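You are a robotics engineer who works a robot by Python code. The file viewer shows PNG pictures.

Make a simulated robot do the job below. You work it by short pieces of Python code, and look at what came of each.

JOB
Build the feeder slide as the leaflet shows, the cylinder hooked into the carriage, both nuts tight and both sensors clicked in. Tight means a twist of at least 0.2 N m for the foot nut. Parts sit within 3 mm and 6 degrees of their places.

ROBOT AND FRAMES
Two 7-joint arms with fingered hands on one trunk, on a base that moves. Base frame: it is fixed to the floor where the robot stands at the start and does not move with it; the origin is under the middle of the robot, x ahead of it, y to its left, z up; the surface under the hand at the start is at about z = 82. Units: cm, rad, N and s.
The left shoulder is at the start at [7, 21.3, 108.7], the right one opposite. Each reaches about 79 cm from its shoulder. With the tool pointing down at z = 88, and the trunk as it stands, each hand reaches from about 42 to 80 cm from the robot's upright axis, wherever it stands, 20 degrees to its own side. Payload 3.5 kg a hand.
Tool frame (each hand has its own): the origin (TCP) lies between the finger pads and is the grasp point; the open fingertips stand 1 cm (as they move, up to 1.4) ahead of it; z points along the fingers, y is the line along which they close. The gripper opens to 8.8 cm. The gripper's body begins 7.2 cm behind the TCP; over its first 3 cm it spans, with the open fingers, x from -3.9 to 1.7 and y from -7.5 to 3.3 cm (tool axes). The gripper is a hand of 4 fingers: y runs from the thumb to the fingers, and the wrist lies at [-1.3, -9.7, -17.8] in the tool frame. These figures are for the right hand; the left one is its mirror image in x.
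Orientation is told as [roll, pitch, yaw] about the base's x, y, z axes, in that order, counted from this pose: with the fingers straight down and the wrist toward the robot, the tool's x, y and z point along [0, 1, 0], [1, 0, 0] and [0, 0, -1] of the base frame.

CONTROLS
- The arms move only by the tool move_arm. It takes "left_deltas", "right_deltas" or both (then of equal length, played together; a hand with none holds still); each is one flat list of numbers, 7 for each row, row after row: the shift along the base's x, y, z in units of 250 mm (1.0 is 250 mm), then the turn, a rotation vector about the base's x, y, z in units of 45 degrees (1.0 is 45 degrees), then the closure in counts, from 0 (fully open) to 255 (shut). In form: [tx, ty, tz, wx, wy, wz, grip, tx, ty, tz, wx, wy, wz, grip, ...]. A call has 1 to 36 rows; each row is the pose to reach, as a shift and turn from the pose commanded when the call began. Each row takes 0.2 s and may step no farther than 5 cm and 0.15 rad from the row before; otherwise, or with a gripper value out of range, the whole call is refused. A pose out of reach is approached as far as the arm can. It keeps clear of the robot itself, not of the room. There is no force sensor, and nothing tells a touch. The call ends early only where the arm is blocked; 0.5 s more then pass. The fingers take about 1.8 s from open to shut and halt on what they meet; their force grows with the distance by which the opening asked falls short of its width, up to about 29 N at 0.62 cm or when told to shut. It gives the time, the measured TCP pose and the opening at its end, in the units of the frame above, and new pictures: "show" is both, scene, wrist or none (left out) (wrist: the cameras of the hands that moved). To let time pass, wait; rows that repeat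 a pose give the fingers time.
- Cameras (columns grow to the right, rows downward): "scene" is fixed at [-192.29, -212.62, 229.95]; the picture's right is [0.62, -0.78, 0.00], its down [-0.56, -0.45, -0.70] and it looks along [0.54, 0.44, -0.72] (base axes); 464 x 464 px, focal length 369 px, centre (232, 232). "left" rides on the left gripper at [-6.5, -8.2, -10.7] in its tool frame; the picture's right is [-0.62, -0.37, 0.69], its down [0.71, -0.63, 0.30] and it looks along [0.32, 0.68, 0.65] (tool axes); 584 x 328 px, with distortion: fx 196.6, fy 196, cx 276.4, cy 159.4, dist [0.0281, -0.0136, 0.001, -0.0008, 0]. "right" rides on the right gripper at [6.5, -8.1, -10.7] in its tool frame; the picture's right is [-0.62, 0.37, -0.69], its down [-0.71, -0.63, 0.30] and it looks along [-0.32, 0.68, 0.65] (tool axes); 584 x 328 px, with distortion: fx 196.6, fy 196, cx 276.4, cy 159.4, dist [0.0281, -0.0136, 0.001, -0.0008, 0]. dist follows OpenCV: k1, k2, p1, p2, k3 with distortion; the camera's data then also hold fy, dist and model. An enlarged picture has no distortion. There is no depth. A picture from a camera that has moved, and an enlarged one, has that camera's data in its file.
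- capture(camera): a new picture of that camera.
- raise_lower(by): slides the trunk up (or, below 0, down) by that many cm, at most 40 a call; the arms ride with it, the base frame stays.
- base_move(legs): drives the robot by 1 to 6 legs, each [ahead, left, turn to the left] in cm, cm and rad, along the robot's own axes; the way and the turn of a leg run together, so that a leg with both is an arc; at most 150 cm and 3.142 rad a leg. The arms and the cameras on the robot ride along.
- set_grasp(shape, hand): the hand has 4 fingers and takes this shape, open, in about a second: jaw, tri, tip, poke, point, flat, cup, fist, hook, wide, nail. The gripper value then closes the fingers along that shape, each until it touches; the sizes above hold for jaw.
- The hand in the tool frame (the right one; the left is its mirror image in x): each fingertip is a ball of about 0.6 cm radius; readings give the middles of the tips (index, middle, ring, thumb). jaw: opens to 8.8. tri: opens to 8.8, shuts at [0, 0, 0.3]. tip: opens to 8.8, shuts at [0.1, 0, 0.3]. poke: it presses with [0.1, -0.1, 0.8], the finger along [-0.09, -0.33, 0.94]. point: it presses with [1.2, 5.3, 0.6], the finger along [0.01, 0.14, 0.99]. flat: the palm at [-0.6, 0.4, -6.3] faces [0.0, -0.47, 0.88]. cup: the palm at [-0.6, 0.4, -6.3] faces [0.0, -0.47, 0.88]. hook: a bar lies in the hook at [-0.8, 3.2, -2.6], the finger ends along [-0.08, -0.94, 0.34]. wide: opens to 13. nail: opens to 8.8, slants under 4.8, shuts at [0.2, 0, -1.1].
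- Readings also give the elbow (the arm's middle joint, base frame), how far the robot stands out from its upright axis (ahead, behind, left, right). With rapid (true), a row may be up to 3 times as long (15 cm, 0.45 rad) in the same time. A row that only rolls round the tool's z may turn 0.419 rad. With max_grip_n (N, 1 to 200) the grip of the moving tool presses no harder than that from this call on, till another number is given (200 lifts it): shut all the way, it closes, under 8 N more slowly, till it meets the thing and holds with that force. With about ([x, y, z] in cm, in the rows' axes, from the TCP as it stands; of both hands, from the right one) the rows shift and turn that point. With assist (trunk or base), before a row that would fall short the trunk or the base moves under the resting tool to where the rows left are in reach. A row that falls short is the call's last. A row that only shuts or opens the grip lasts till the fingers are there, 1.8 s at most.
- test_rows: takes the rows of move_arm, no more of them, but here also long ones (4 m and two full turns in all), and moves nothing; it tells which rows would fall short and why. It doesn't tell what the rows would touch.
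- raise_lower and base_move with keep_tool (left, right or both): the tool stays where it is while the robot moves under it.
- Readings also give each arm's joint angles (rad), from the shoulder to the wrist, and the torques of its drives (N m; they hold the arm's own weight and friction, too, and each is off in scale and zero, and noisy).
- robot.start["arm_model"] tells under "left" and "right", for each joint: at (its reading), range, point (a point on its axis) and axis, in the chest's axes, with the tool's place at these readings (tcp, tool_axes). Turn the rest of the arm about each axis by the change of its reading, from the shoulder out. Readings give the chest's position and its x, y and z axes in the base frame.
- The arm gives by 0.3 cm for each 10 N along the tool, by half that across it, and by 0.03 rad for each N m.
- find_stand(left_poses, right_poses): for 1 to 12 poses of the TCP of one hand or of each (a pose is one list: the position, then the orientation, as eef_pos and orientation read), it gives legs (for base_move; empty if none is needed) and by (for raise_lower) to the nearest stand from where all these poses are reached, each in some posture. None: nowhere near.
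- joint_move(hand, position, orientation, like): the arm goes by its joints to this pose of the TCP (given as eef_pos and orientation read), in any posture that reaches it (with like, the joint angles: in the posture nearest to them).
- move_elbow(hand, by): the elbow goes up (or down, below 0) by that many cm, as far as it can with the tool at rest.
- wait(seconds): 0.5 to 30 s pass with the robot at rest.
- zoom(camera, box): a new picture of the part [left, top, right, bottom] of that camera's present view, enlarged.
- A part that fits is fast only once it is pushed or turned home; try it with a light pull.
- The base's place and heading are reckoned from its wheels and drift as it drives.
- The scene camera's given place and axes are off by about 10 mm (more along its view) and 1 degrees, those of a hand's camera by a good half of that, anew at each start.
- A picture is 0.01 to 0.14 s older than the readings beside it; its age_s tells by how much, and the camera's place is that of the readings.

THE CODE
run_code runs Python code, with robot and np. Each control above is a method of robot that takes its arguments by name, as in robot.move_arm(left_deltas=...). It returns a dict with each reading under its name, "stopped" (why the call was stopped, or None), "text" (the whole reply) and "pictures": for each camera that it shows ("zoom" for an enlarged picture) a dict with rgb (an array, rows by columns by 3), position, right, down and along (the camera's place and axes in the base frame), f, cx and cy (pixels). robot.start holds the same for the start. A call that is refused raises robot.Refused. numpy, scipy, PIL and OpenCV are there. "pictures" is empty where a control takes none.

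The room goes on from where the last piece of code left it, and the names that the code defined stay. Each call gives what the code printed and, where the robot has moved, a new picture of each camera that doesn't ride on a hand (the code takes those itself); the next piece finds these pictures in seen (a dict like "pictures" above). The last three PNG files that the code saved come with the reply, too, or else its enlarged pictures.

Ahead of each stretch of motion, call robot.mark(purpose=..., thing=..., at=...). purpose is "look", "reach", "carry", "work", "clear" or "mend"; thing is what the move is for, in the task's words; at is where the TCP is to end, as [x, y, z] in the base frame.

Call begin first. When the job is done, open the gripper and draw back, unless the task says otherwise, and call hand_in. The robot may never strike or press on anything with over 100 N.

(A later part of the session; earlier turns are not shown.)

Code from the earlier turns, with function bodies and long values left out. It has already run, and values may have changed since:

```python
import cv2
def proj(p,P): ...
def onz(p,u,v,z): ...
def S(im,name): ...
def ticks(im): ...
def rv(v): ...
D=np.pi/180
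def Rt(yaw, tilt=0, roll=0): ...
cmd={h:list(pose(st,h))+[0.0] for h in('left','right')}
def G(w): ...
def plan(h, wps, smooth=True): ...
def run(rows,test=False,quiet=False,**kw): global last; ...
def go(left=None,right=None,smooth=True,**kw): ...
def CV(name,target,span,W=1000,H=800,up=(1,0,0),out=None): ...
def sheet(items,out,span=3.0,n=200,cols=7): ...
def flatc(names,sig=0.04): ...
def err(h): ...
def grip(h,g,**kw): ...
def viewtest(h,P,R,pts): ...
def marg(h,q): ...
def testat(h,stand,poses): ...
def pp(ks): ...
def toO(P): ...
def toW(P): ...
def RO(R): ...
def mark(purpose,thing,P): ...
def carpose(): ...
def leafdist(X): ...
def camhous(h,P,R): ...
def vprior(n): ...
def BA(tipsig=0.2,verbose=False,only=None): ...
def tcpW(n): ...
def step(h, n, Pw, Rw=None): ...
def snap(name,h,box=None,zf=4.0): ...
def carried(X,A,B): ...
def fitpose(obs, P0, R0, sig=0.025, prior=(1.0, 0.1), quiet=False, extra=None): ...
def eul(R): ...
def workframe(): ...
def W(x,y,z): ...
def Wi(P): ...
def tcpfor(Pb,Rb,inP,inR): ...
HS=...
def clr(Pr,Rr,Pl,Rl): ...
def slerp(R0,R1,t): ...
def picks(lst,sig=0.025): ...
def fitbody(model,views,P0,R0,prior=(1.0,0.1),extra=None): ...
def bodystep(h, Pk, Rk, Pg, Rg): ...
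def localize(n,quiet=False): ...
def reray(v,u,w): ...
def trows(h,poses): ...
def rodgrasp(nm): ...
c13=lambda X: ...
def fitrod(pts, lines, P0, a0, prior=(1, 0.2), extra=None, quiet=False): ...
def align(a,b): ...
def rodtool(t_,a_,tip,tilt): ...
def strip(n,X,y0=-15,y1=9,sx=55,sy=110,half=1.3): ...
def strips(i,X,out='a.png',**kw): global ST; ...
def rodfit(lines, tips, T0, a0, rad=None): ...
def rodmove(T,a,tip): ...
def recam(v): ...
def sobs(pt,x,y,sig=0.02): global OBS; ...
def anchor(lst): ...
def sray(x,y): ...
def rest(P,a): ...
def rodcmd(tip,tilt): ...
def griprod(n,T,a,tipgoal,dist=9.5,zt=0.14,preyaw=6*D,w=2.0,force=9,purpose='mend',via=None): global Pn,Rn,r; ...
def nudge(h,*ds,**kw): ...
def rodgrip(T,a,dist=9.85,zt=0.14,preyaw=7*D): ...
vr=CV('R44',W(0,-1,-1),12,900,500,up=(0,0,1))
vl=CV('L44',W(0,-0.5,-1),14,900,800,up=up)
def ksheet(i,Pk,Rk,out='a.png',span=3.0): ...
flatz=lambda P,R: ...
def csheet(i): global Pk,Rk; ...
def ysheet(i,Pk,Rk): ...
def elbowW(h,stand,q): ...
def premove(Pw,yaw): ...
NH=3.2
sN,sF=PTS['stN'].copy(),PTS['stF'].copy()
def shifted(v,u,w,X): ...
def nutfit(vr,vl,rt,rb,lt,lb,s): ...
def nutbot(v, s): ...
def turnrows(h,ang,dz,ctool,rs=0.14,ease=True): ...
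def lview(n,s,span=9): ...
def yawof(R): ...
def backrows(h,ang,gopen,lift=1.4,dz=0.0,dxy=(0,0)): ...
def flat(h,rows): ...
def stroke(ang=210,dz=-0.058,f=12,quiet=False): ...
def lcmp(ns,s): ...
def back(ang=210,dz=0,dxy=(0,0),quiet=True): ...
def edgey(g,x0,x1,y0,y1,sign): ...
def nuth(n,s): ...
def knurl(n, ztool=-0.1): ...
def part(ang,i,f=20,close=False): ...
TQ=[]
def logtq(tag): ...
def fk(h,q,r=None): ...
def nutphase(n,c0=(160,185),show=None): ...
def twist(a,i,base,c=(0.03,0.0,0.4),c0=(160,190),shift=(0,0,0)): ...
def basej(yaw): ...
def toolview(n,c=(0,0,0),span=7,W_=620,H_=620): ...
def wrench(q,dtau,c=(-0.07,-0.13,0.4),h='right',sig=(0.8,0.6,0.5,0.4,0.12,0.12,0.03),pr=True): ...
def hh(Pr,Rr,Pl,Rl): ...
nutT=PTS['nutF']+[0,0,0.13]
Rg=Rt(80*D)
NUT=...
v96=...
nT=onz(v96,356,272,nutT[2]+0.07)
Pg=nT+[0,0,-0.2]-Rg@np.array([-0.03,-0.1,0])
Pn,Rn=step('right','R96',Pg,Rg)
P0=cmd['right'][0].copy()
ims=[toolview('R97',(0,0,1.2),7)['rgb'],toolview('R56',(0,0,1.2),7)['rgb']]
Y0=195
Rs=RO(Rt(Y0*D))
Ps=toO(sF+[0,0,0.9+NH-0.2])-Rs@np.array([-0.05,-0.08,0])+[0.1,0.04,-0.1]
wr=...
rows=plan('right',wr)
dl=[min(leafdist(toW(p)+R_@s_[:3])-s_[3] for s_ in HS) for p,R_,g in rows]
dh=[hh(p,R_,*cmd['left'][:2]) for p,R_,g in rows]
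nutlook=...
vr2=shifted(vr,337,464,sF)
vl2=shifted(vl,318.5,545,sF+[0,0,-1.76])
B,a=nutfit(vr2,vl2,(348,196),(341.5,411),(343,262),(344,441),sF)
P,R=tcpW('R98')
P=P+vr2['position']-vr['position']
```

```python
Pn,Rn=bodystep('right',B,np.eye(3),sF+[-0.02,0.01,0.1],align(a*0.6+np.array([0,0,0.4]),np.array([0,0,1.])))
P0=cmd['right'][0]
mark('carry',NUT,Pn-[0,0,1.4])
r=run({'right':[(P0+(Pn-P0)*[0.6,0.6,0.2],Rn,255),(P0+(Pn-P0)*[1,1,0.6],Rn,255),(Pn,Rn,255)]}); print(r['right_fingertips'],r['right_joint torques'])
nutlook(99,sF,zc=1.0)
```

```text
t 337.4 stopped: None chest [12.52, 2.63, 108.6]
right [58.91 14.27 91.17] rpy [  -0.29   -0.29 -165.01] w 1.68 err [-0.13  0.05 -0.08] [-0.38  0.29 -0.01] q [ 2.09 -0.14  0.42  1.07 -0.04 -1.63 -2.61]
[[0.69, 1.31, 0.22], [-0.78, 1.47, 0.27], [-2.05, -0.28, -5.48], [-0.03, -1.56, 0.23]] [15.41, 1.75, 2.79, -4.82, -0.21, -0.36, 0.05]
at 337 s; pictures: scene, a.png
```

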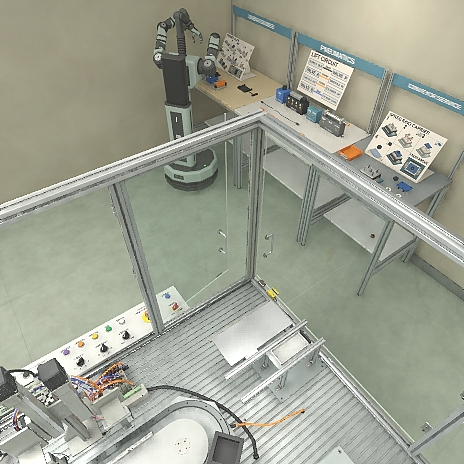

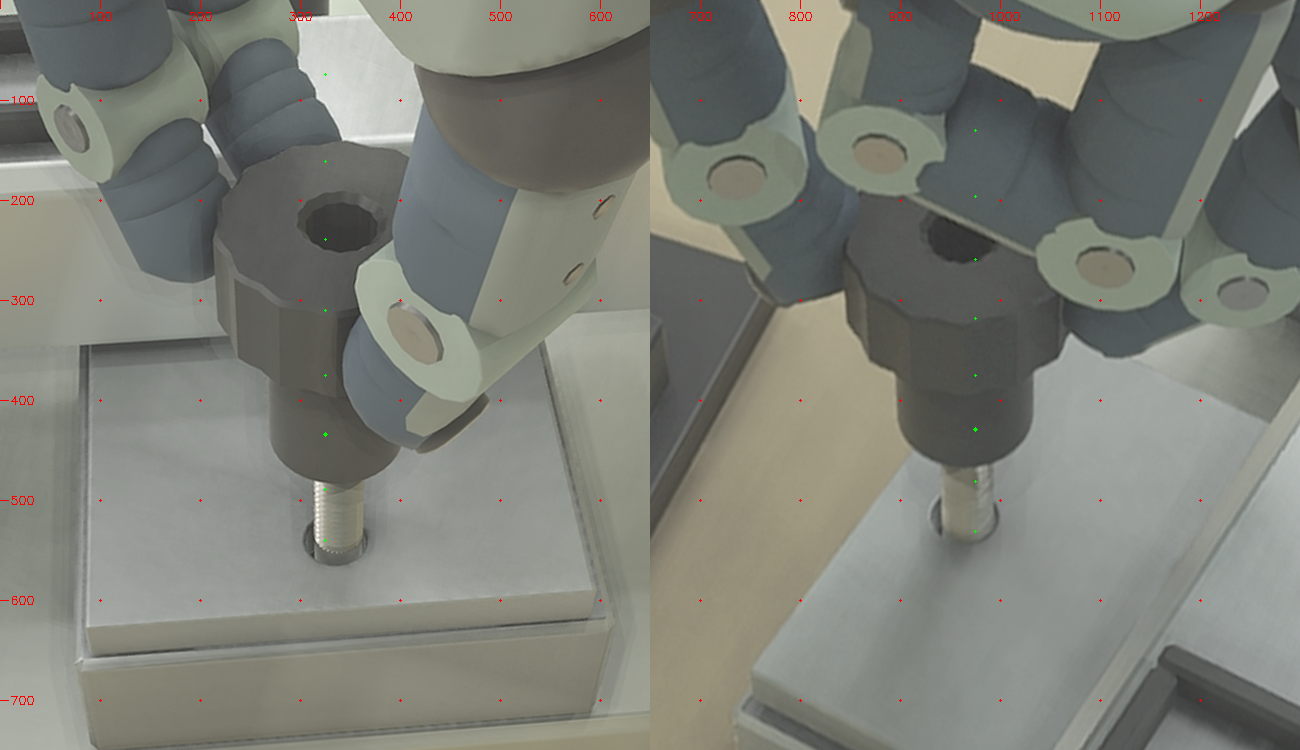

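```python
P0,R0,_=cmd['right']; d=np.array([0.0,0.03,0])
mark('carry',NUT,P0+[0,0,-1.6])
r=run({'right':[(P0+d+[0,0,-z],R0,255) for z in(0.15,0.35,0.6,0.85,1.1,1.3,1.45,1.58)]}); print(r['right_fingertips'],r['right_joint torques'])
wrench(r['right_joint angles'],np.array(r['right_joint torques'])-[15.5,2.1,2.7,-4.7,-0.22,-0.4,0.03])
nutlook(100,sF,zc=1.0)
```

```text
t 339.3 stopped: None chest [12.51, 2.61, 108.61]
right [58.92 14.27 89.58] rpy [  -0.29   -0.23 -164.9 ] w 1.67 err [-0.12  0.02 -0.09] [-0.37  0.23  0.1 ] q [ 2.06 -0.15  0.41  1.07 -0.05 -1.6  -2.61]
[[0.69, 1.31, 0.22], [-0.75, 1.59, 0.25], [-2.05, -0.28, -5.48], [-0.03, -1.56, 0.23]] [14.77, 1.47, 2.81, -4.72, -0.21, -0.25, 0.04]
F [-0.8  0.1  1.1] Mz 0.05 +- 0.07 res [ 0.26  0.36  0.05  0.17 -0.02  0.02  0.  ]
at 339 s; pictures: scene, a.png
```

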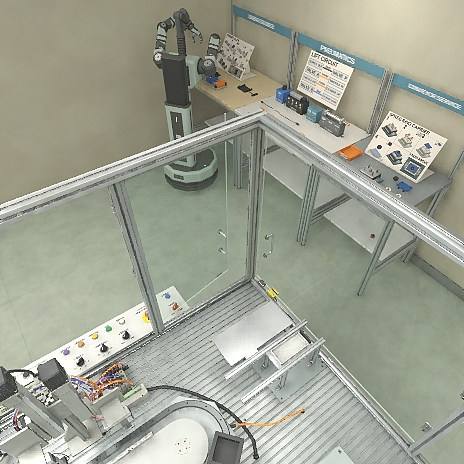

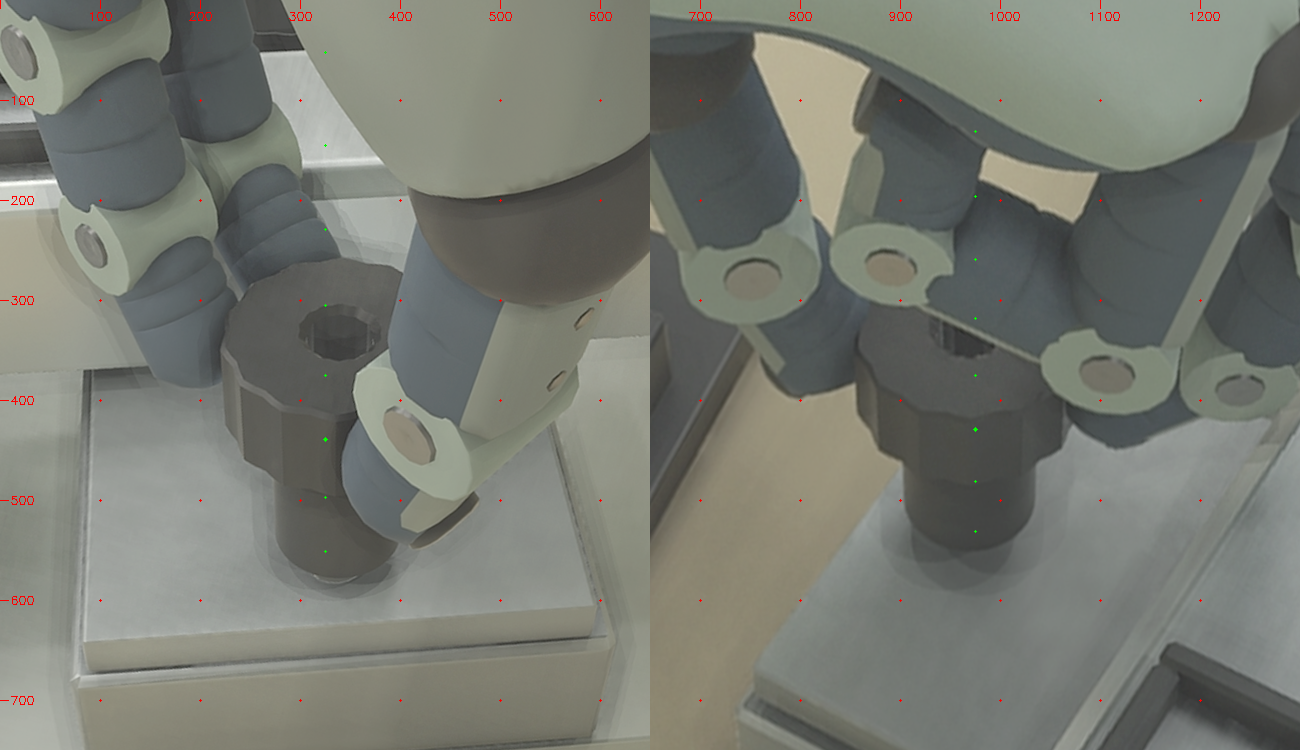

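```python
CT=np.array([-0.16,-0.04,0.])
c0=cmd['right']; P1=c0[0]+[0,0,-0.2]; cmd['right']=[P1,c0[1],255]; rows=[(P1+[0,0,0.08],c0[1],255),(P1,c0[1],255)]+turnrows('right',-235*D,-0.14,CT); cmd['right']=c0
t=run({'right':rows},test=True)
if 'fall short' not in t['text']:
    mark('work',NUT,rows[-1][0])
    r=run({'right':rows}); print(r['right_fingertips'],r['right_joint torques'],r['right_elbow'],r["right joints allow a turn about the tool's z of"])
    nutlook(101,sF,zc=1.0)
```

```text
34 rows; every row is in reach
right fingertips at the last pose, as now bent (base frame): [[60.5, 14.2, 89.0], [59.8, 12.9, 89.0], [57.5, 13.1, 94.8], [57.8, 15.5, 89.0]]
t 346.5 stopped: None chest [12.24, 2.8, 108.74]
right [58.89 14.69 89.45] rpy [ -0.17  -0.11 -39.94] w 1.64 err [-0.28  0.18  0.12] [ 0.18 -0.42  0.06] q [ 2.23 -0.31  0.87  1.53  1.36 -0.4   1.02]
[[0.67, 1.21, 0.32], [-0.67, 1.47, 0.33], [-2.05, -0.28, -5.48], [0.18, -1.61, 0.27]] [9.87, 4.38, 1.95, -1.83, 1.45, -0.43, -0.01] [43.47, 2.65, 123.62] [0.0, -4.712]
at 346 s; pictures: scene, a.png
```

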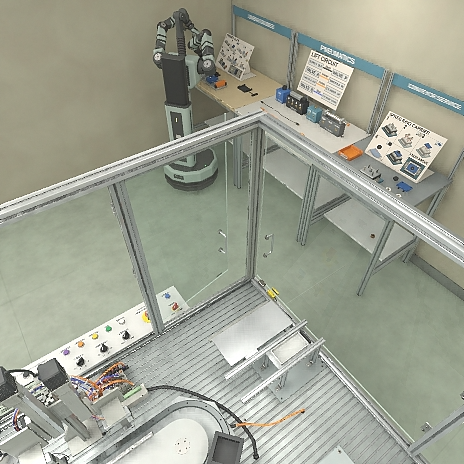

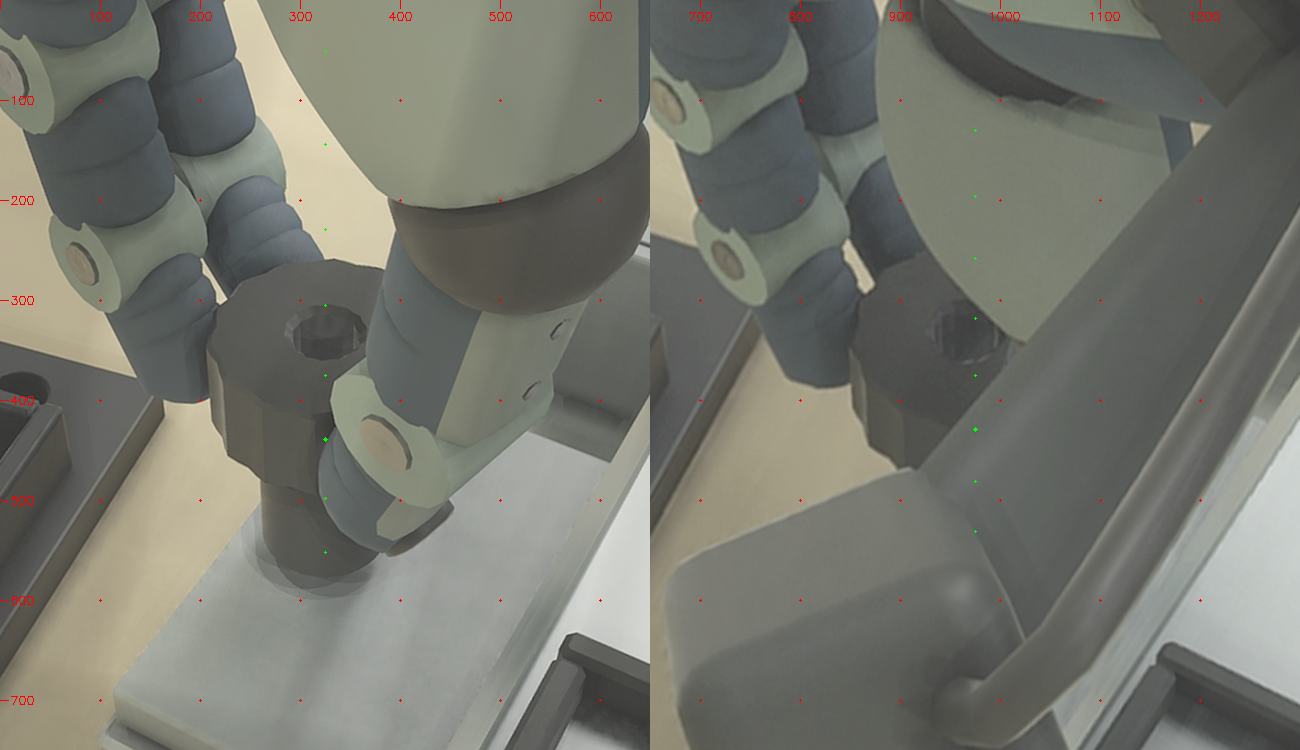

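```python
def back2(ang=235,dz=0.0,w=2.35,quiet=True):
    P,R,g=cmd['right']; rows=backrows('right',ang*D,G(w),dz=dz)
    R1=rows[-1][1]; o0=R@np.array([0,0.15,0]); o1=R1@np.array([0,-0.1,0]); n=len(rows)
    rows[0]=(rows[0][0]+o0,rows[0][1],rows[0][2]); rows.insert(1,rows[0]); rows[2]=(rows[2][0]+o0*0.7,)+rows[2][1:]
    for k in(-2,-1): rows[k]=(rows[k][0]+o1,)+rows[k][1:]
    global OFF; OFF=o1
    mark('reach',NUT,rows[-1][0]); return run({'right':rows},quiet=quiet)
S(nutphase('R101',(165,175)),'b.png')
r=back2(quiet=False); print(r['right_fingertips'],r['right_joint torques'])
wrench(r['right_joint angles'],np.array(r['right_joint torques'])-[15.5,2.1,2.7,-4.7,-0.22,-0.4,0.03])
nutlook(102,sF,zc=1.0); S(np.hstack([nutphase('R101',(165,175)),nutphase('R102',(165,185))]),'b.png')
```

```text
R101 score 0.54 centre (tool) -0.32 0.04 r 125.8  phase tool 3.1 world 21.3  yaw -39.9
t 350.5 stopped: None chest [12.32, 2.6, 108.84]
right [59.1  14.19 89.41] rpy [  -0.52   -0.34 -164.73] w 2.42 err [-0.04 -0.08  0.08] [-0.18  0.4   0.27] q [ 2.02 -0.12  0.36  1.02 -0.43 -1.61 -2.29]
[[0.76, 1.68, 0.32], [-0.71, 1.79, 0.28], [-2.1, -0.6, -4.67], [-0.04, -1.75, 0.19]] [15.04, 1.92, 2.92, -3.75, -0.25, -0.13, 0.09]
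F [-1.2  1.3  1.8] Mz 0.13 +- 0.07 res [-0.53 -0.39  0.12 -0.37  0.05 -0.04 -0.  ]
R101 score 0.54 centre (tool) -0.32 0.04 r 125.8  phase tool 3.1 world 21.3  yaw -39.9
R102 score 0.37 centre (tool) -0.04 0.25 r 123.2  phase tool 16.6 world 11.5  yaw -164.7
at 350 s; pictures: scene, a.png, b.png
```

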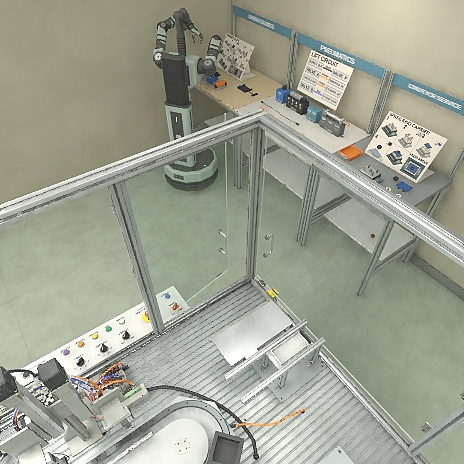

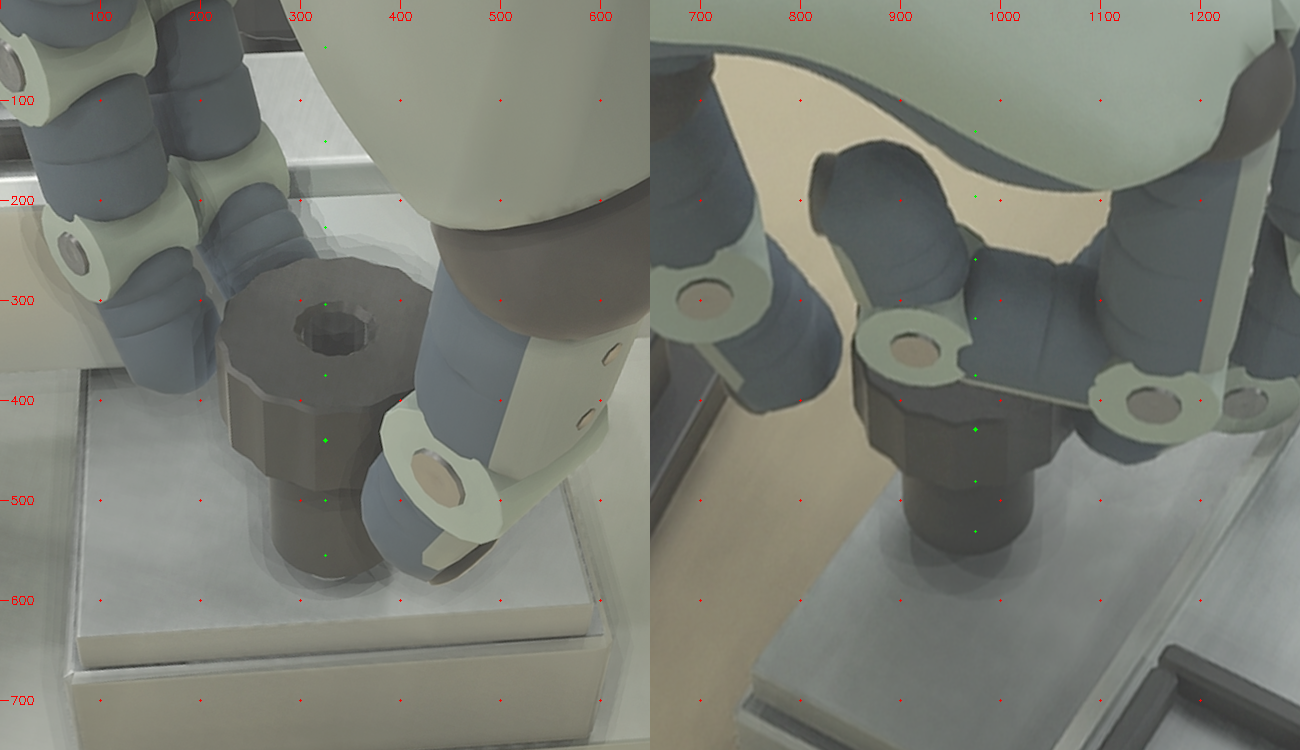

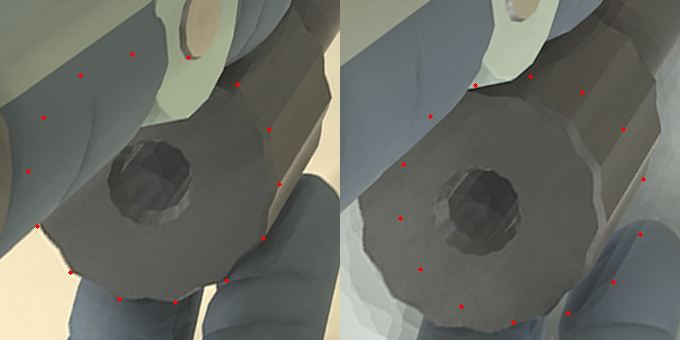

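```python
def stroke2(ang=235,dz=-0.05,f=12,corr=(-0.08,0.04,0),quiet=True):
    P,R,g=cmd['right']; P1=P-OFF+R@np.array(corr,float); cmd['right']=[P1,R,255]
    rows=turnrows('right',-ang*D,dz,CT); cmd['right']=[P,R,g]
    mark('work',NUT,rows[-1][0])
    run({'right':[(P1,R,255)]},max_grip_n=f,quiet=True) if False else None
    r=run({'right':[(P1,R,g),(P1,R,255)]+rows},max_grip_n=f,quiet=quiet); print(r['right_fingertips'],r['right_joint torques'],(np.array(r['right_eef_pos'])-cmd['right'][0]).round(2)); return r
def nuthF(n,ref='L100'):
    # how far the shank's lower rim shows under its place in the reference view, the foot taken as fixed (px; 49 px = 1 cm)
    out=[]
    for k in(ref,n):
        v=CV(k,sF+[0,0,1.0],7,650,750,up=(0,0,1)); out.append(v['rgb'].astype(np.float32).mean(2))
    def sh(x0,x1,y0,y1,m=22):
        t=out[0][y0:y1,x0:x1]; c=cv2.matchTemplate(out[1][y0-m:y1+m,x0-m:x1+m],t,cv2.TM_CCOEFF_NORMED); j,i=np.unravel_index(c.argmax(),c.shape)
        j=min(max(j,1),c.shape[0]-2); dy=0.5*(c[j-1,i]-c[j+1,i])/(c[j-1,i]-2*c[j,i]+c[j+1,i]); return i-m,j-m+dy,c.max()
    a=sh(70,150,640,725); b=sh(470,570,630,720); c=sh(262,378,520,562)
    return round(float(c[1]-(a[1]+b[1])/2),1),[round(float(x),1) for x in(a[1],b[1],c[1])],round(float(c[2]),2)
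print(nuthF('L102'))
stroke2(); snap('R103','right',[130,80,400,328],6)
r=back2(quiet=False); print(r['right_fingertips'],r['right_joint torques'])
nutlook(104,sF,zc=1.0); print(nuthF('L104'))
S(np.hstack([nutphase('R103',(155,180)),nutphase('R104',(150,200))]),'b.png')
```

```text
(2.8, [1.3, 1.9, 4.4], 0.99)
[[0.75, 1.21, 0.28], [-0.69, 1.57, 0.29], [-2.05, -0.34, -5.51], [-0.01, -1.63, 0.19]] [12.01, 5.8, 2.1, -1.74, 2.03, -0.4, -0.04] [-0.05  0.26  0.03]
t 362.1 stopped: None chest [12.39, 2.68, 108.73]
right [58.93 14.42 89.39] rpy [  -0.52   -0.29 -164.73] w 2.35 err [-0.15  0.08  0.11] [-0.16  0.34  0.27] q [ 2.01 -0.13  0.36  1.02 -0.44 -1.62 -2.28]
[[0.66, 1.69, 0.27], [-0.68, 1.65, 0.3], [-2.06, -0.66, -4.62], [-0.02, -1.81, 0.31]] [14.68, 1.78, 2.49, -3.72, -0.21, -0.12, 0.04]
(6.0, [5.1, 6.9, 12.0], 0.99)
R103 score 0.39 centre (tool) -0.45 0.19 r 132.9  phase tool 16.2 world 8.5  yaw -39.6
R104 score 0.72 centre (tool) -0.33 0.27 r 120.9  phase tool 12.5 world 15.6  yaw -164.7
at 362 s; pictures: scene, a.png, b.png
```

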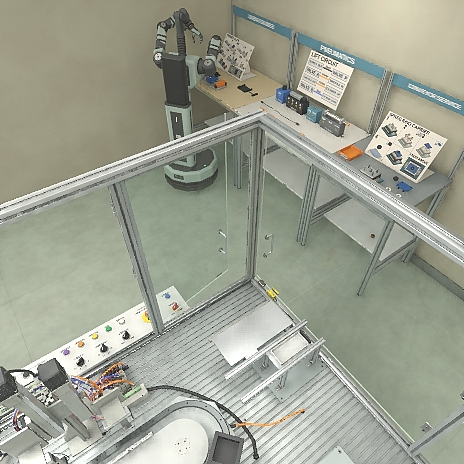

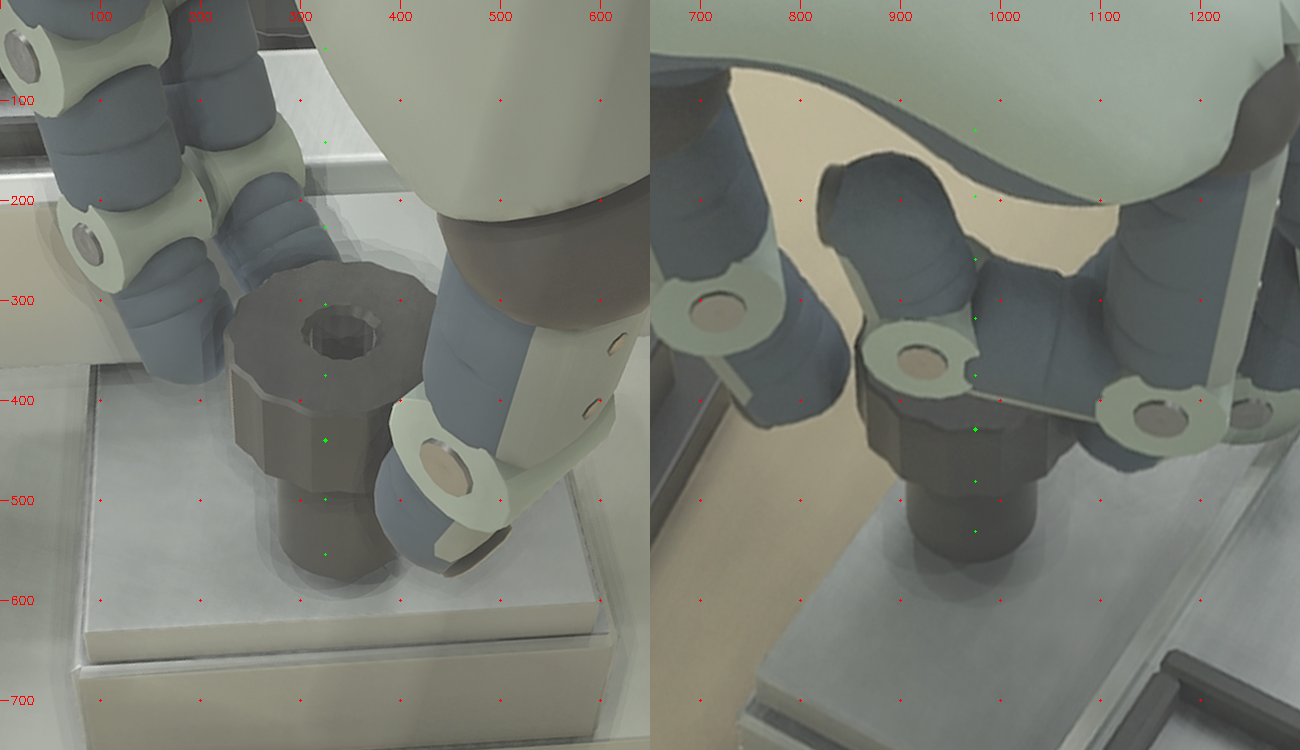

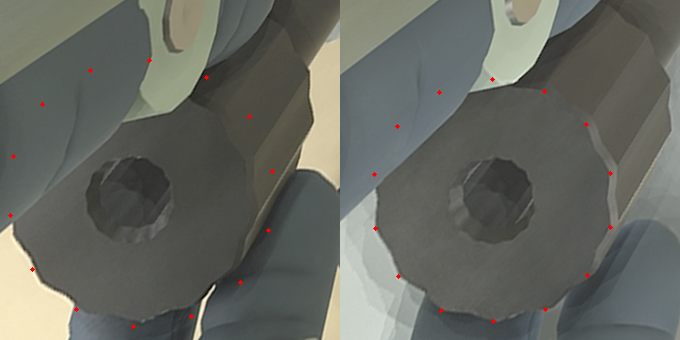

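```python
CT=np.array([0.03,0.,0.])
stroke2(corr=(-0.25,0.04,0)); snap('R105','right',[130,80,400,328],6)
back2(); nutlook(106,sF,zc=1.0); print(nuthF('L106'))
stroke2(corr=(0,0,0)); snap('R107','right',[130,80,400,328],6)
r=back2(quiet=False); print(r['right_fingertips'],r['right_joint torques'])
nutlook(108,sF,zc=1.0); print(nuthF('L108'))
S(np.hstack([nutphase('R105',(145,190)),nutphase('R106',(150,195)),nutphase('R107',(145,190)),nutphase('R108',(150,195))]),'b.png')
```

```text
[[0.81, 1.38, 0.32], [-0.77, 1.47, 0.24], [-2.12, -0.32, -5.45], [-0.08, -1.5, 0.16]] [10.77, 5.02, 2.15, -2.14, 1.61, -0.65, -0.11] [-0.16  0.08  0.06]
(8.8, [-2.4, -1.2, 7.0], 0.98)
[[0.66, 1.43, 0.29], [-0.84, 1.38, 0.17], [-2.06, -0.43, -5.48], [0.07, -1.55, 0.2]] [10.43, 4.61, 2.04, -1.9, 1.45, -0.64, -0.05] [-0.09  0.11  0.14]
t 385.3 stopped: None chest [12.35, 2.73, 108.76]
right [58.81 14.54 89.47] rpy [  -0.23   -0.4  -164.55] w 2.25 err [-0.16 -0.03  0.28] [-0.47  0.38  0.44] q [ 2.01 -0.13  0.37  1.   -0.44 -1.63 -2.27]
[[0.87, 1.75, 0.43], [-0.74, 1.7, 0.25], [-2.07, -0.64, -4.74], [0.01, -1.85, 0.3]] [12.15, 1.39, 2.47, -3.44, -0.01, 0.21, 0.02]
(11.7, [1.0, 2.9, 13.6], 0.96)
R105 score 0.63 centre (tool) -0.13 0.27 r 121.8  phase tool 7.5 world 16.5  yaw -40.3
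R106 score 0.78 centre (tool) -0.11 0.18 r 119.6  phase tool 12.3 world 15.8  yaw -164.7
R107 score 0.64 centre (tool) -0.11 0.20 r 120.6  phase tool 14.2 world 10.0  yaw -40.0
R108 score 0.50 centre (tool) 0.03 0.27 r 122.2  phase tool 15.9 world 12.4  yaw -164.5
at 385 s; pictures: scene, a.png, b.png
```

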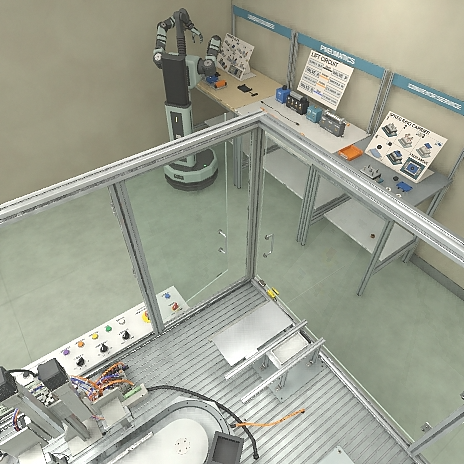

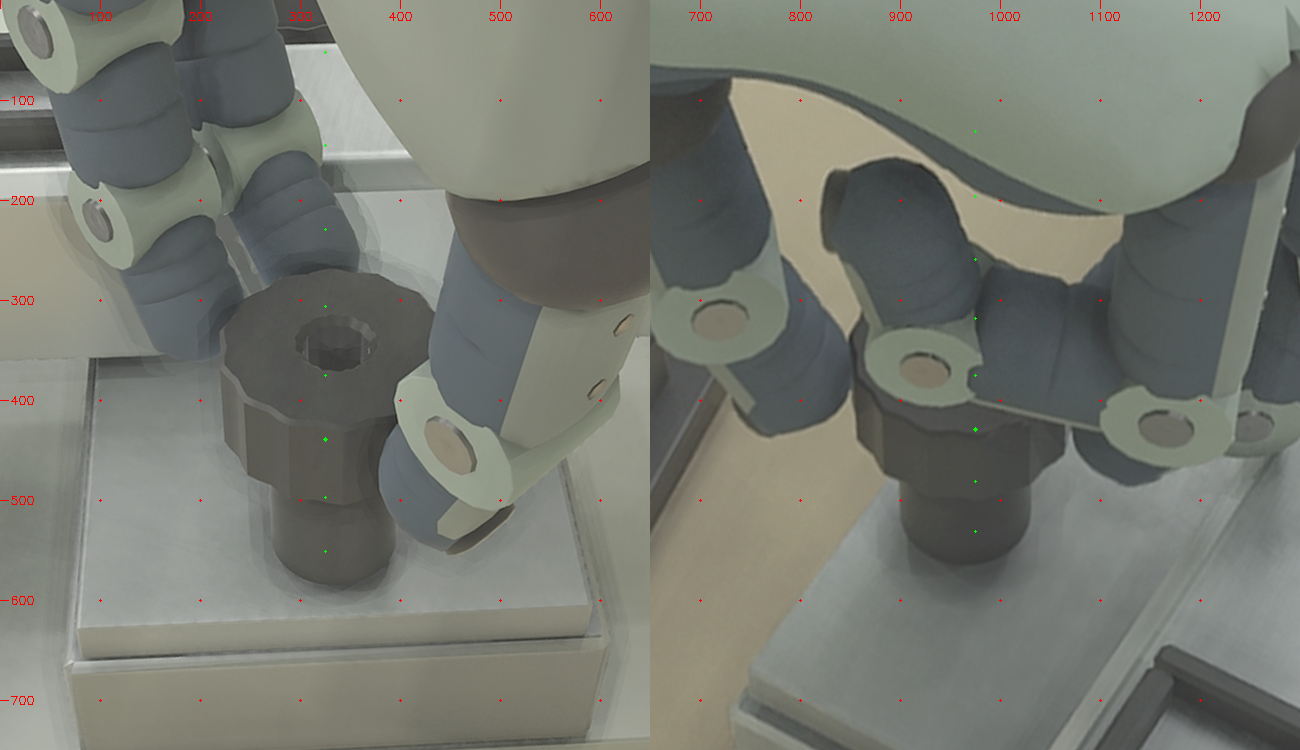

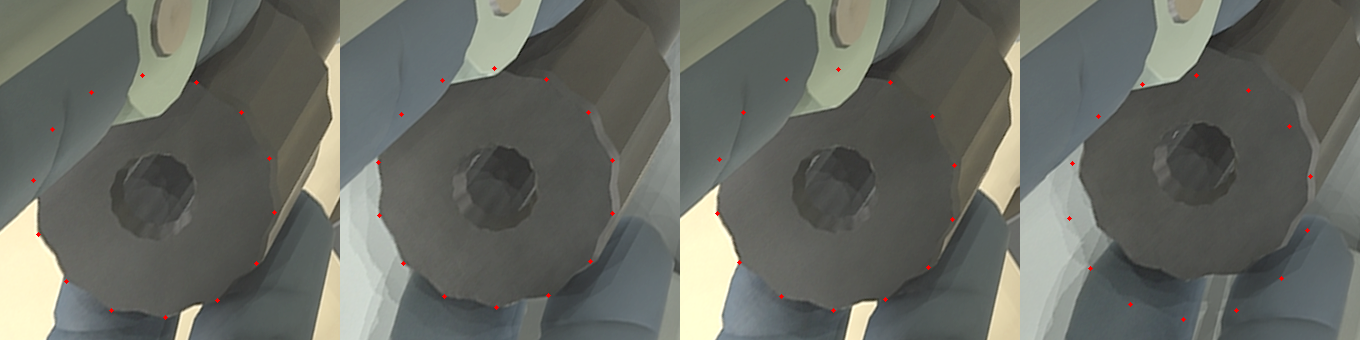

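```python
stroke2(corr=(0,0,0),dz=-0.03); snap('R109','right',[130,80,400,328],6)
r=back2(dz=0.12,w=2.3,quiet=False); print(r['right_fingertips'],r['right_joint torques'])
nutlook(110,sF,zc=1.0); print(nuthF('L110'))
S(np.hstack([nutphase('R109',(155,190)),nutphase('R110',(160,180))]),'b.png')
```

```text
[[0.79, 1.41, 0.33], [-0.64, 1.49, 0.29], [-2.18, -0.39, -5.45], [0.0, -1.46, 0.14]] [9.98, 4.56, 2.09, -1.96, 1.04, -0.5, 0.0] [-0.05  0.21  0.  ]
t 396.5 stopped: None chest [12.4, 2.62, 108.69]
right [58.91 14.51 89.28] rpy [  -0.63   -0.17 -164.78] w 2.18 err [-0.06 -0.06  0.  ] [-0.02  0.26  0.21] q [ 2.01 -0.13  0.37  1.01 -0.44 -1.62 -2.28]
[[0.73, 1.68, 0.42], [-0.75, 1.72, 0.32], [-2.12, -0.65, -4.71], [-0.03, -1.84, 0.26]] [14.65, 0.36, 2.58, -3.9, -0.25, -0.13, 0.06]
(15.4, [-0.6, 0.4, 15.3], 0.96)
R109 score 0.66 centre (tool) -0.09 0.19 r 120.9  phase tool 19.6 world 4.7  yaw -40.0
R110 score 0.71 centre (tool) 0.03 0.04 r 118.1  phase tool 23.2 world 4.8  yaw -164.8
at 396 s; pictures: scene, a.png, b.png
```

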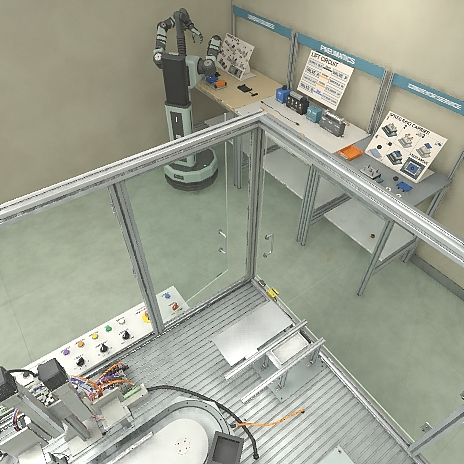

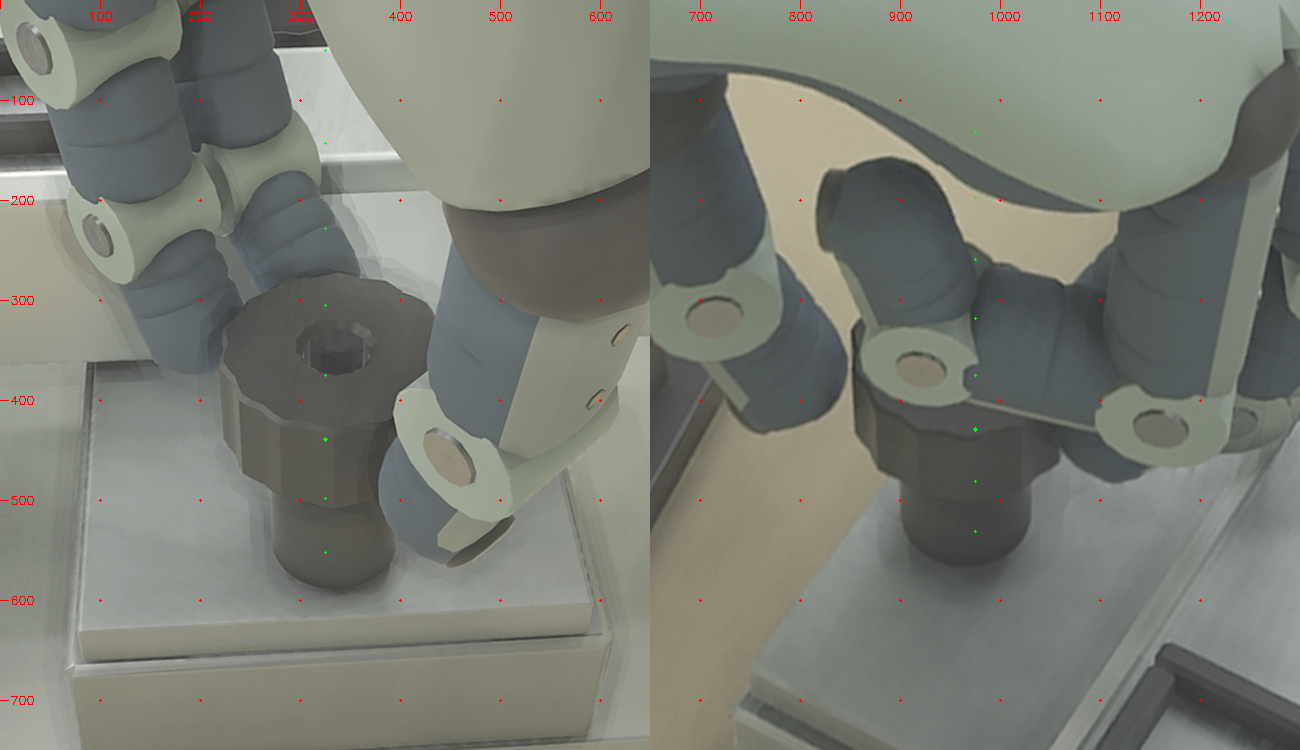

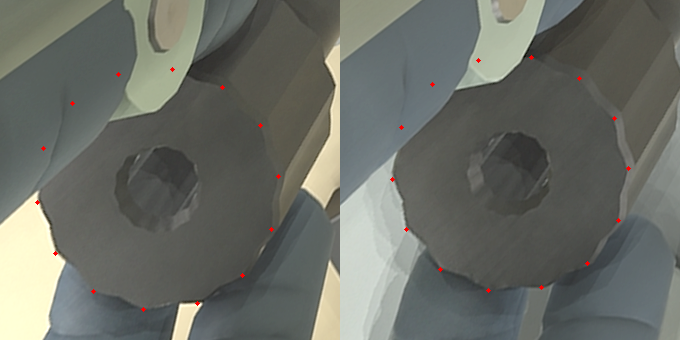

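```python
stroke2(corr=(0,0,0),dz=-0.05); snap('R111','right',[130,80,400,328],6)
nutlook(111,sF,zc=1.0)
S(np.hstack([nutphase('R110',(165,175)),nutphase('R111',(155,188))]),'b.png')
```

```text
[[0.84, 1.55, 0.31], [-0.7, 1.49, 0.27], [-2.22, -0.34, -5.4], [0.02, -1.5, 0.33]] [10.37, 4.26, 2.69, -2.36, 1.1, -0.51, -0.01] [-0.13  0.05  0.06]
R110 score 0.71 centre (tool) 0.04 0.04 r 118.3  phase tool 22.9 world 5.1  yaw -164.8
R111 score 0.65 centre (tool) 0.02 0.09 r 119.9  phase tool 2.9 world 21.4  yaw -40.0
at 404 s; pictures: scene, a.png, b.png
```

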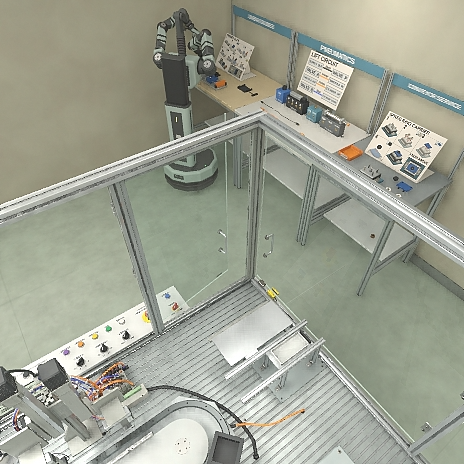

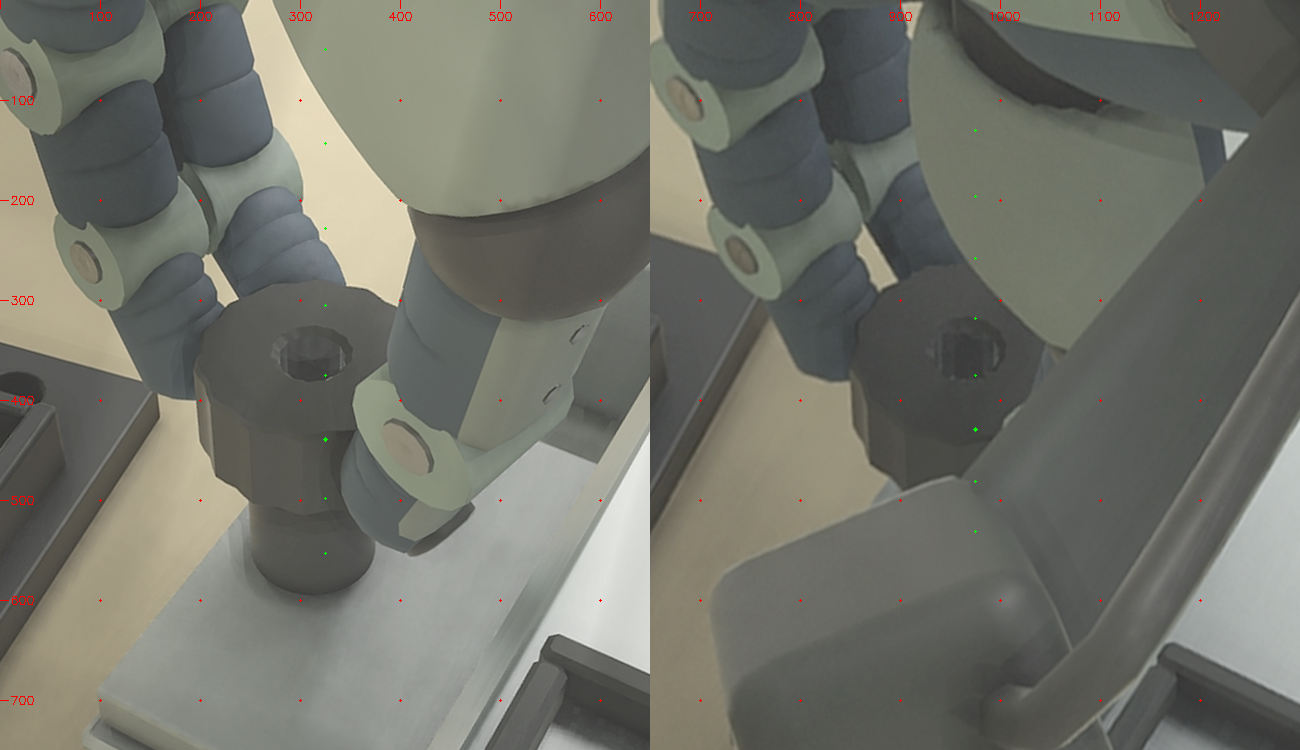

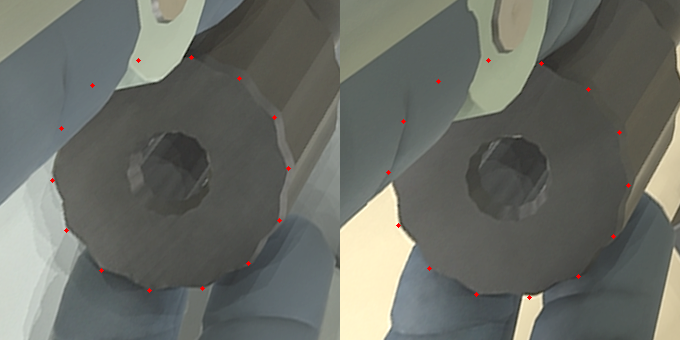

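```python
P,R,g=cmd['right']; AX=P+R@CT; ang=135*D-yawof(R)
R1=rv([0,0,ang])@R; PJ=AX-R1@np.array([0.0,0,0]); PJ[2]=89.15; Pm=PJ+[0,0,2.5]; o0=R@np.array([0,0.15,0]); w=G(2.35)
rows=[(P+o0,R,w),(P+o0,R,w),(P+o0*0.7+[0,0,0.9],rv([0,0,0.03])@R,w),(P*0.5+PJ*0.5+[0,0,1.9],rv([0,0,0.17])@R,w),(Pm,rv([0,0,0.31])@R,w)]
ww=np.ones(8); ww[0]=0.75; ww[-1]=0.55; ww*=(ang-0.31)/ww.sum()
for a_ in 0.31+np.cumsum(ww): rows.append((Pm,rv([0,0,a_])@R,w))
print(ww.max())
mark('reach',NUT,PJ)
r=run({'right':rows}); print(r['right_joint torques']); logtq('freeF135up')
assert not r['stopped']
r=robot.set_grasp(shape='jaw',hand='right'); last=r; cmd['right'][2]=0; print(r['stopped'])
w=G(2.7)
r=run({'right':[(Pm,R1,w),(PJ+[0,0,1.6],R1,w),(PJ+[0,0,0.7],R1,w),(PJ+[0,0,0.15],R1,w),(PJ,R1,w)]}); print(r['right_fingertips'],r['right_joint torques']); logtq('openF135')
nutlook(112,sF,zc=1.0); S(nutphase('R112',(160,185)),'b.png')
GD=[([2.218,-0.049,0.611,1.496,-0.12,-1.246,-2.135],[13.49,2.22,4.22,-3.99,-0.42,-0.27,0.06]),([2.21,-0.17,0.51,1.42,-0.25,-1.35,-2.27],[13.06,3.44,3.18,-4.08,-0.38,-0.28,0.0]),
([2.33,0.33,0.76,2.02,0.11,-0.37,-1.31],[11.3,0.06,5.96,-2.9,-0.75,0.1,0.08]),([2.581,0.421,0.792,2.299,0.457,0.044,-0.496],[9.49,-0.26,5.27,-3.21,-0.32,0.42,0.11]),
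([2.11,-0.14,0.43,1.08,-0.03,-1.63,-2.6],[15.66,2.58,2.66,-4.58,-0.23,-0.53,0.0]),([2.01,-0.13,0.36,1.02,-0.44,-1.62,-2.28],[14.68,1.78,2.49,-3.72,-0.21,-0.12,0.04]),([2.09,-0.14,0.42,1.07,-0.04,-1.63,-2.61],[15.41,1.75,2.79,-4.82,-0.21,-0.36,0.05])]
GD+=[(t[1],t[2]) for t in TQ if t[0] in('open53','open110','open95','open60','freeF135up','openF135')]
def greg(q,h='right'):
    T,A,pts,ax=fk(h,q,True); up=np.array([0,0,9.81]); cols=[]
    for l,c in((2,(pts[1]+pts[3])/2),(3,pts[3]),(3,pts[4]),(4,pts[5]),(6,pts[6]),(6,T),(6,pts[6]+5*A[:,0]),(6,pts[6]+5*A[:,1])):
        cols.append([ax[i]@np.cross((c-pts[i])/100,up) if i<=l else 0 for i in range(7)])
    return np.c_[np.array(cols).T,np.eye(7)]
sg=np.array([0.5,0.4,0.25,0.2,0.05,0.05,0.03])
M=np.vstack([greg(q)/sg[:,None] for q,t in GD]+[np.diag([1/2.]*6+[1/0.3]*2+list(1/sg/2))]); b=np.concatenate([np.array(t)/sg for q,t in GD]+[np.zeros(15)])
GP=np.linalg.lstsq(M,b,rcond=None)[0]; print(GP.round(2)); print(np.array([np.array(t)-greg(q)@GP for q,t in GD]).std(0).round(2))
def wr_(r=None,c=(0,0,0.4)):
    r=r or last; q=r['right_joint angles']; return wrench(q,np.array(r['right_joint torques'])-greg(q)@GP,c=c)
for t in TQ: print(t[0],end=' '); wrench(t[1],t[2]-greg(t[1])@GP,c=(0,0,0.4))
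```

```text
0.3759266967597208
t 407.3 stopped: None chest [12.48, 2.57, 108.71]
right [58.79 14.43 91.44] rpy [ -0.69  -0.11 135.22] w 2.27 err [-0.09 -0.09 -0.21] [0.22 0.07 0.22] q [ 2.21  0.24  0.57  1.51 -0.07 -0.97 -1.74]
[14.72, 0.58, 5.15, -3.34, -0.56, -0.15, 0.09]
None
t 411.3 stopped: None chest [12.48, 2.55, 108.71]
right [58.86 14.59 89.27] rpy [ -0.63   0.06 134.99] w 2.78 err [-0.02  0.07  0.12] [ 0.06 -0.01 -0.01] q [ 2.16  0.23  0.56  1.5  -0.09 -0.93 -1.76]
[[0.47, 1.91, 0.2], [-0.9, 1.94, 0.26], [-2.35, 2.0, -0.03], [0.02, -1.96, 0.23]] [14.86, -0.29, 5.36, -3.58, -0.6, -0.12, 0.07]
R112 score 0.74 centre (tool) -0.19 0.20 r 121.1  phase tool 22.8 world 22.2  yaw 135.0
[ 0.89  1.77  1.49 -0.42  1.18 -0.13  0.01  0.21 -0.71 -0.42  1.    0.09 -0.01 -0.03  0.06]
[0.43 0.33 0.2  0.27 0.05 0.08 0.03]
slip53 F [-12.2 -10.3  -0.3] Mz 0.15 +- 0.09 res [-0.48  0.41  0.28 -0.12  0.02 -0.03 -0.  ]
open53 F [0.2 0.8 1.5] Mz -0.06 +- 0.06 res [-0.13 -0.09  0.13  0.32  0.02  0.07  0.  ]
tw33 F [ 0.9  3.8 -2.2] Mz 0.09 +- 0.07 res [-0.61  0.51 -0.01  0.31 -0.    0.07  0.  ]
tw84 F [ 8.8  0.2 -3.4] Mz 0.16 +- 0.09 res [-0.24  0.63 -0.34  0.35 -0.07  0.07  0.  ]
open21 F [-5.4  4.2  0.5] Mz 0.14 +- 0.06 res [-0.35 -0.18  0.46  0.01  0.1   0.01  0.  ]
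open110 F [-0.2  0.6  0.5] Mz -0.04 +- 0.06 res [ 0.    0.2   0.12  0.16  0.01  0.02 -0.  ]
j95 F [ -7.7 -12.6  -3.3] Mz 0.14 +- 0.07 res [-0.06 -0.32  0.3  -0.23  0.09 -0.04  0.  ]
open95 F [0.2 0.6 0.7] Mz 0.01 +- 0.06 res [ 0.14  0.18 -0.1   0.2  -0.01  0.03 -0.  ]
j75 F [-3.2  0.3 -1.6] Mz 0.09 +- 0.06 res [-0.2   0.24  0.02  0.21 -0.    0.04 -0.  ]
w F [-3.4  0.9 -0.6] Mz 0.11 +- 0.06 res [-0.03  0.1  -0.04  0.13 -0.01  0.03 -0.  ]
w F [-3.4  1.  -0.3] Mz 0.10 +- 0.06 res [ 0.19 -0.24  0.16  0.19  0.02  0.04  0.  ]
j60 F [-2.6  2.1  0. ] Mz 0.46 +- 0.08 res [-0.3   0.36 -0.07 -0.07 -0.02 -0.02 -0.  ]
pull60 F [  0.6   2.2 -11.8] Mz 0.30 +- 0.08 res [-0.16  0.5  -0.51  0.33 -0.06  0.07 -0.  ]
open60 F [-0.2 -0.4 -0.5] Mz 0.02 +- 0.06 res [-0.24  0.24 -0.01 -0.13 -0.01 -0.03 -0.  ]
freeF135up F [ 0.6 -0.2 -0.5] Mz 0.03 +- 0.06 res [-0.3  -0.45 -0.09 -0.29 -0.01 -0.03  0.  ]
openF135 F [ 0.1  0.1 -0.4] Mz 0.01 +- 0.06 res [-0.21  0.34 -0.22  0.04 -0.04  0.    0.  ]
at 411 s; pictures: scene, a.png, b.png
```

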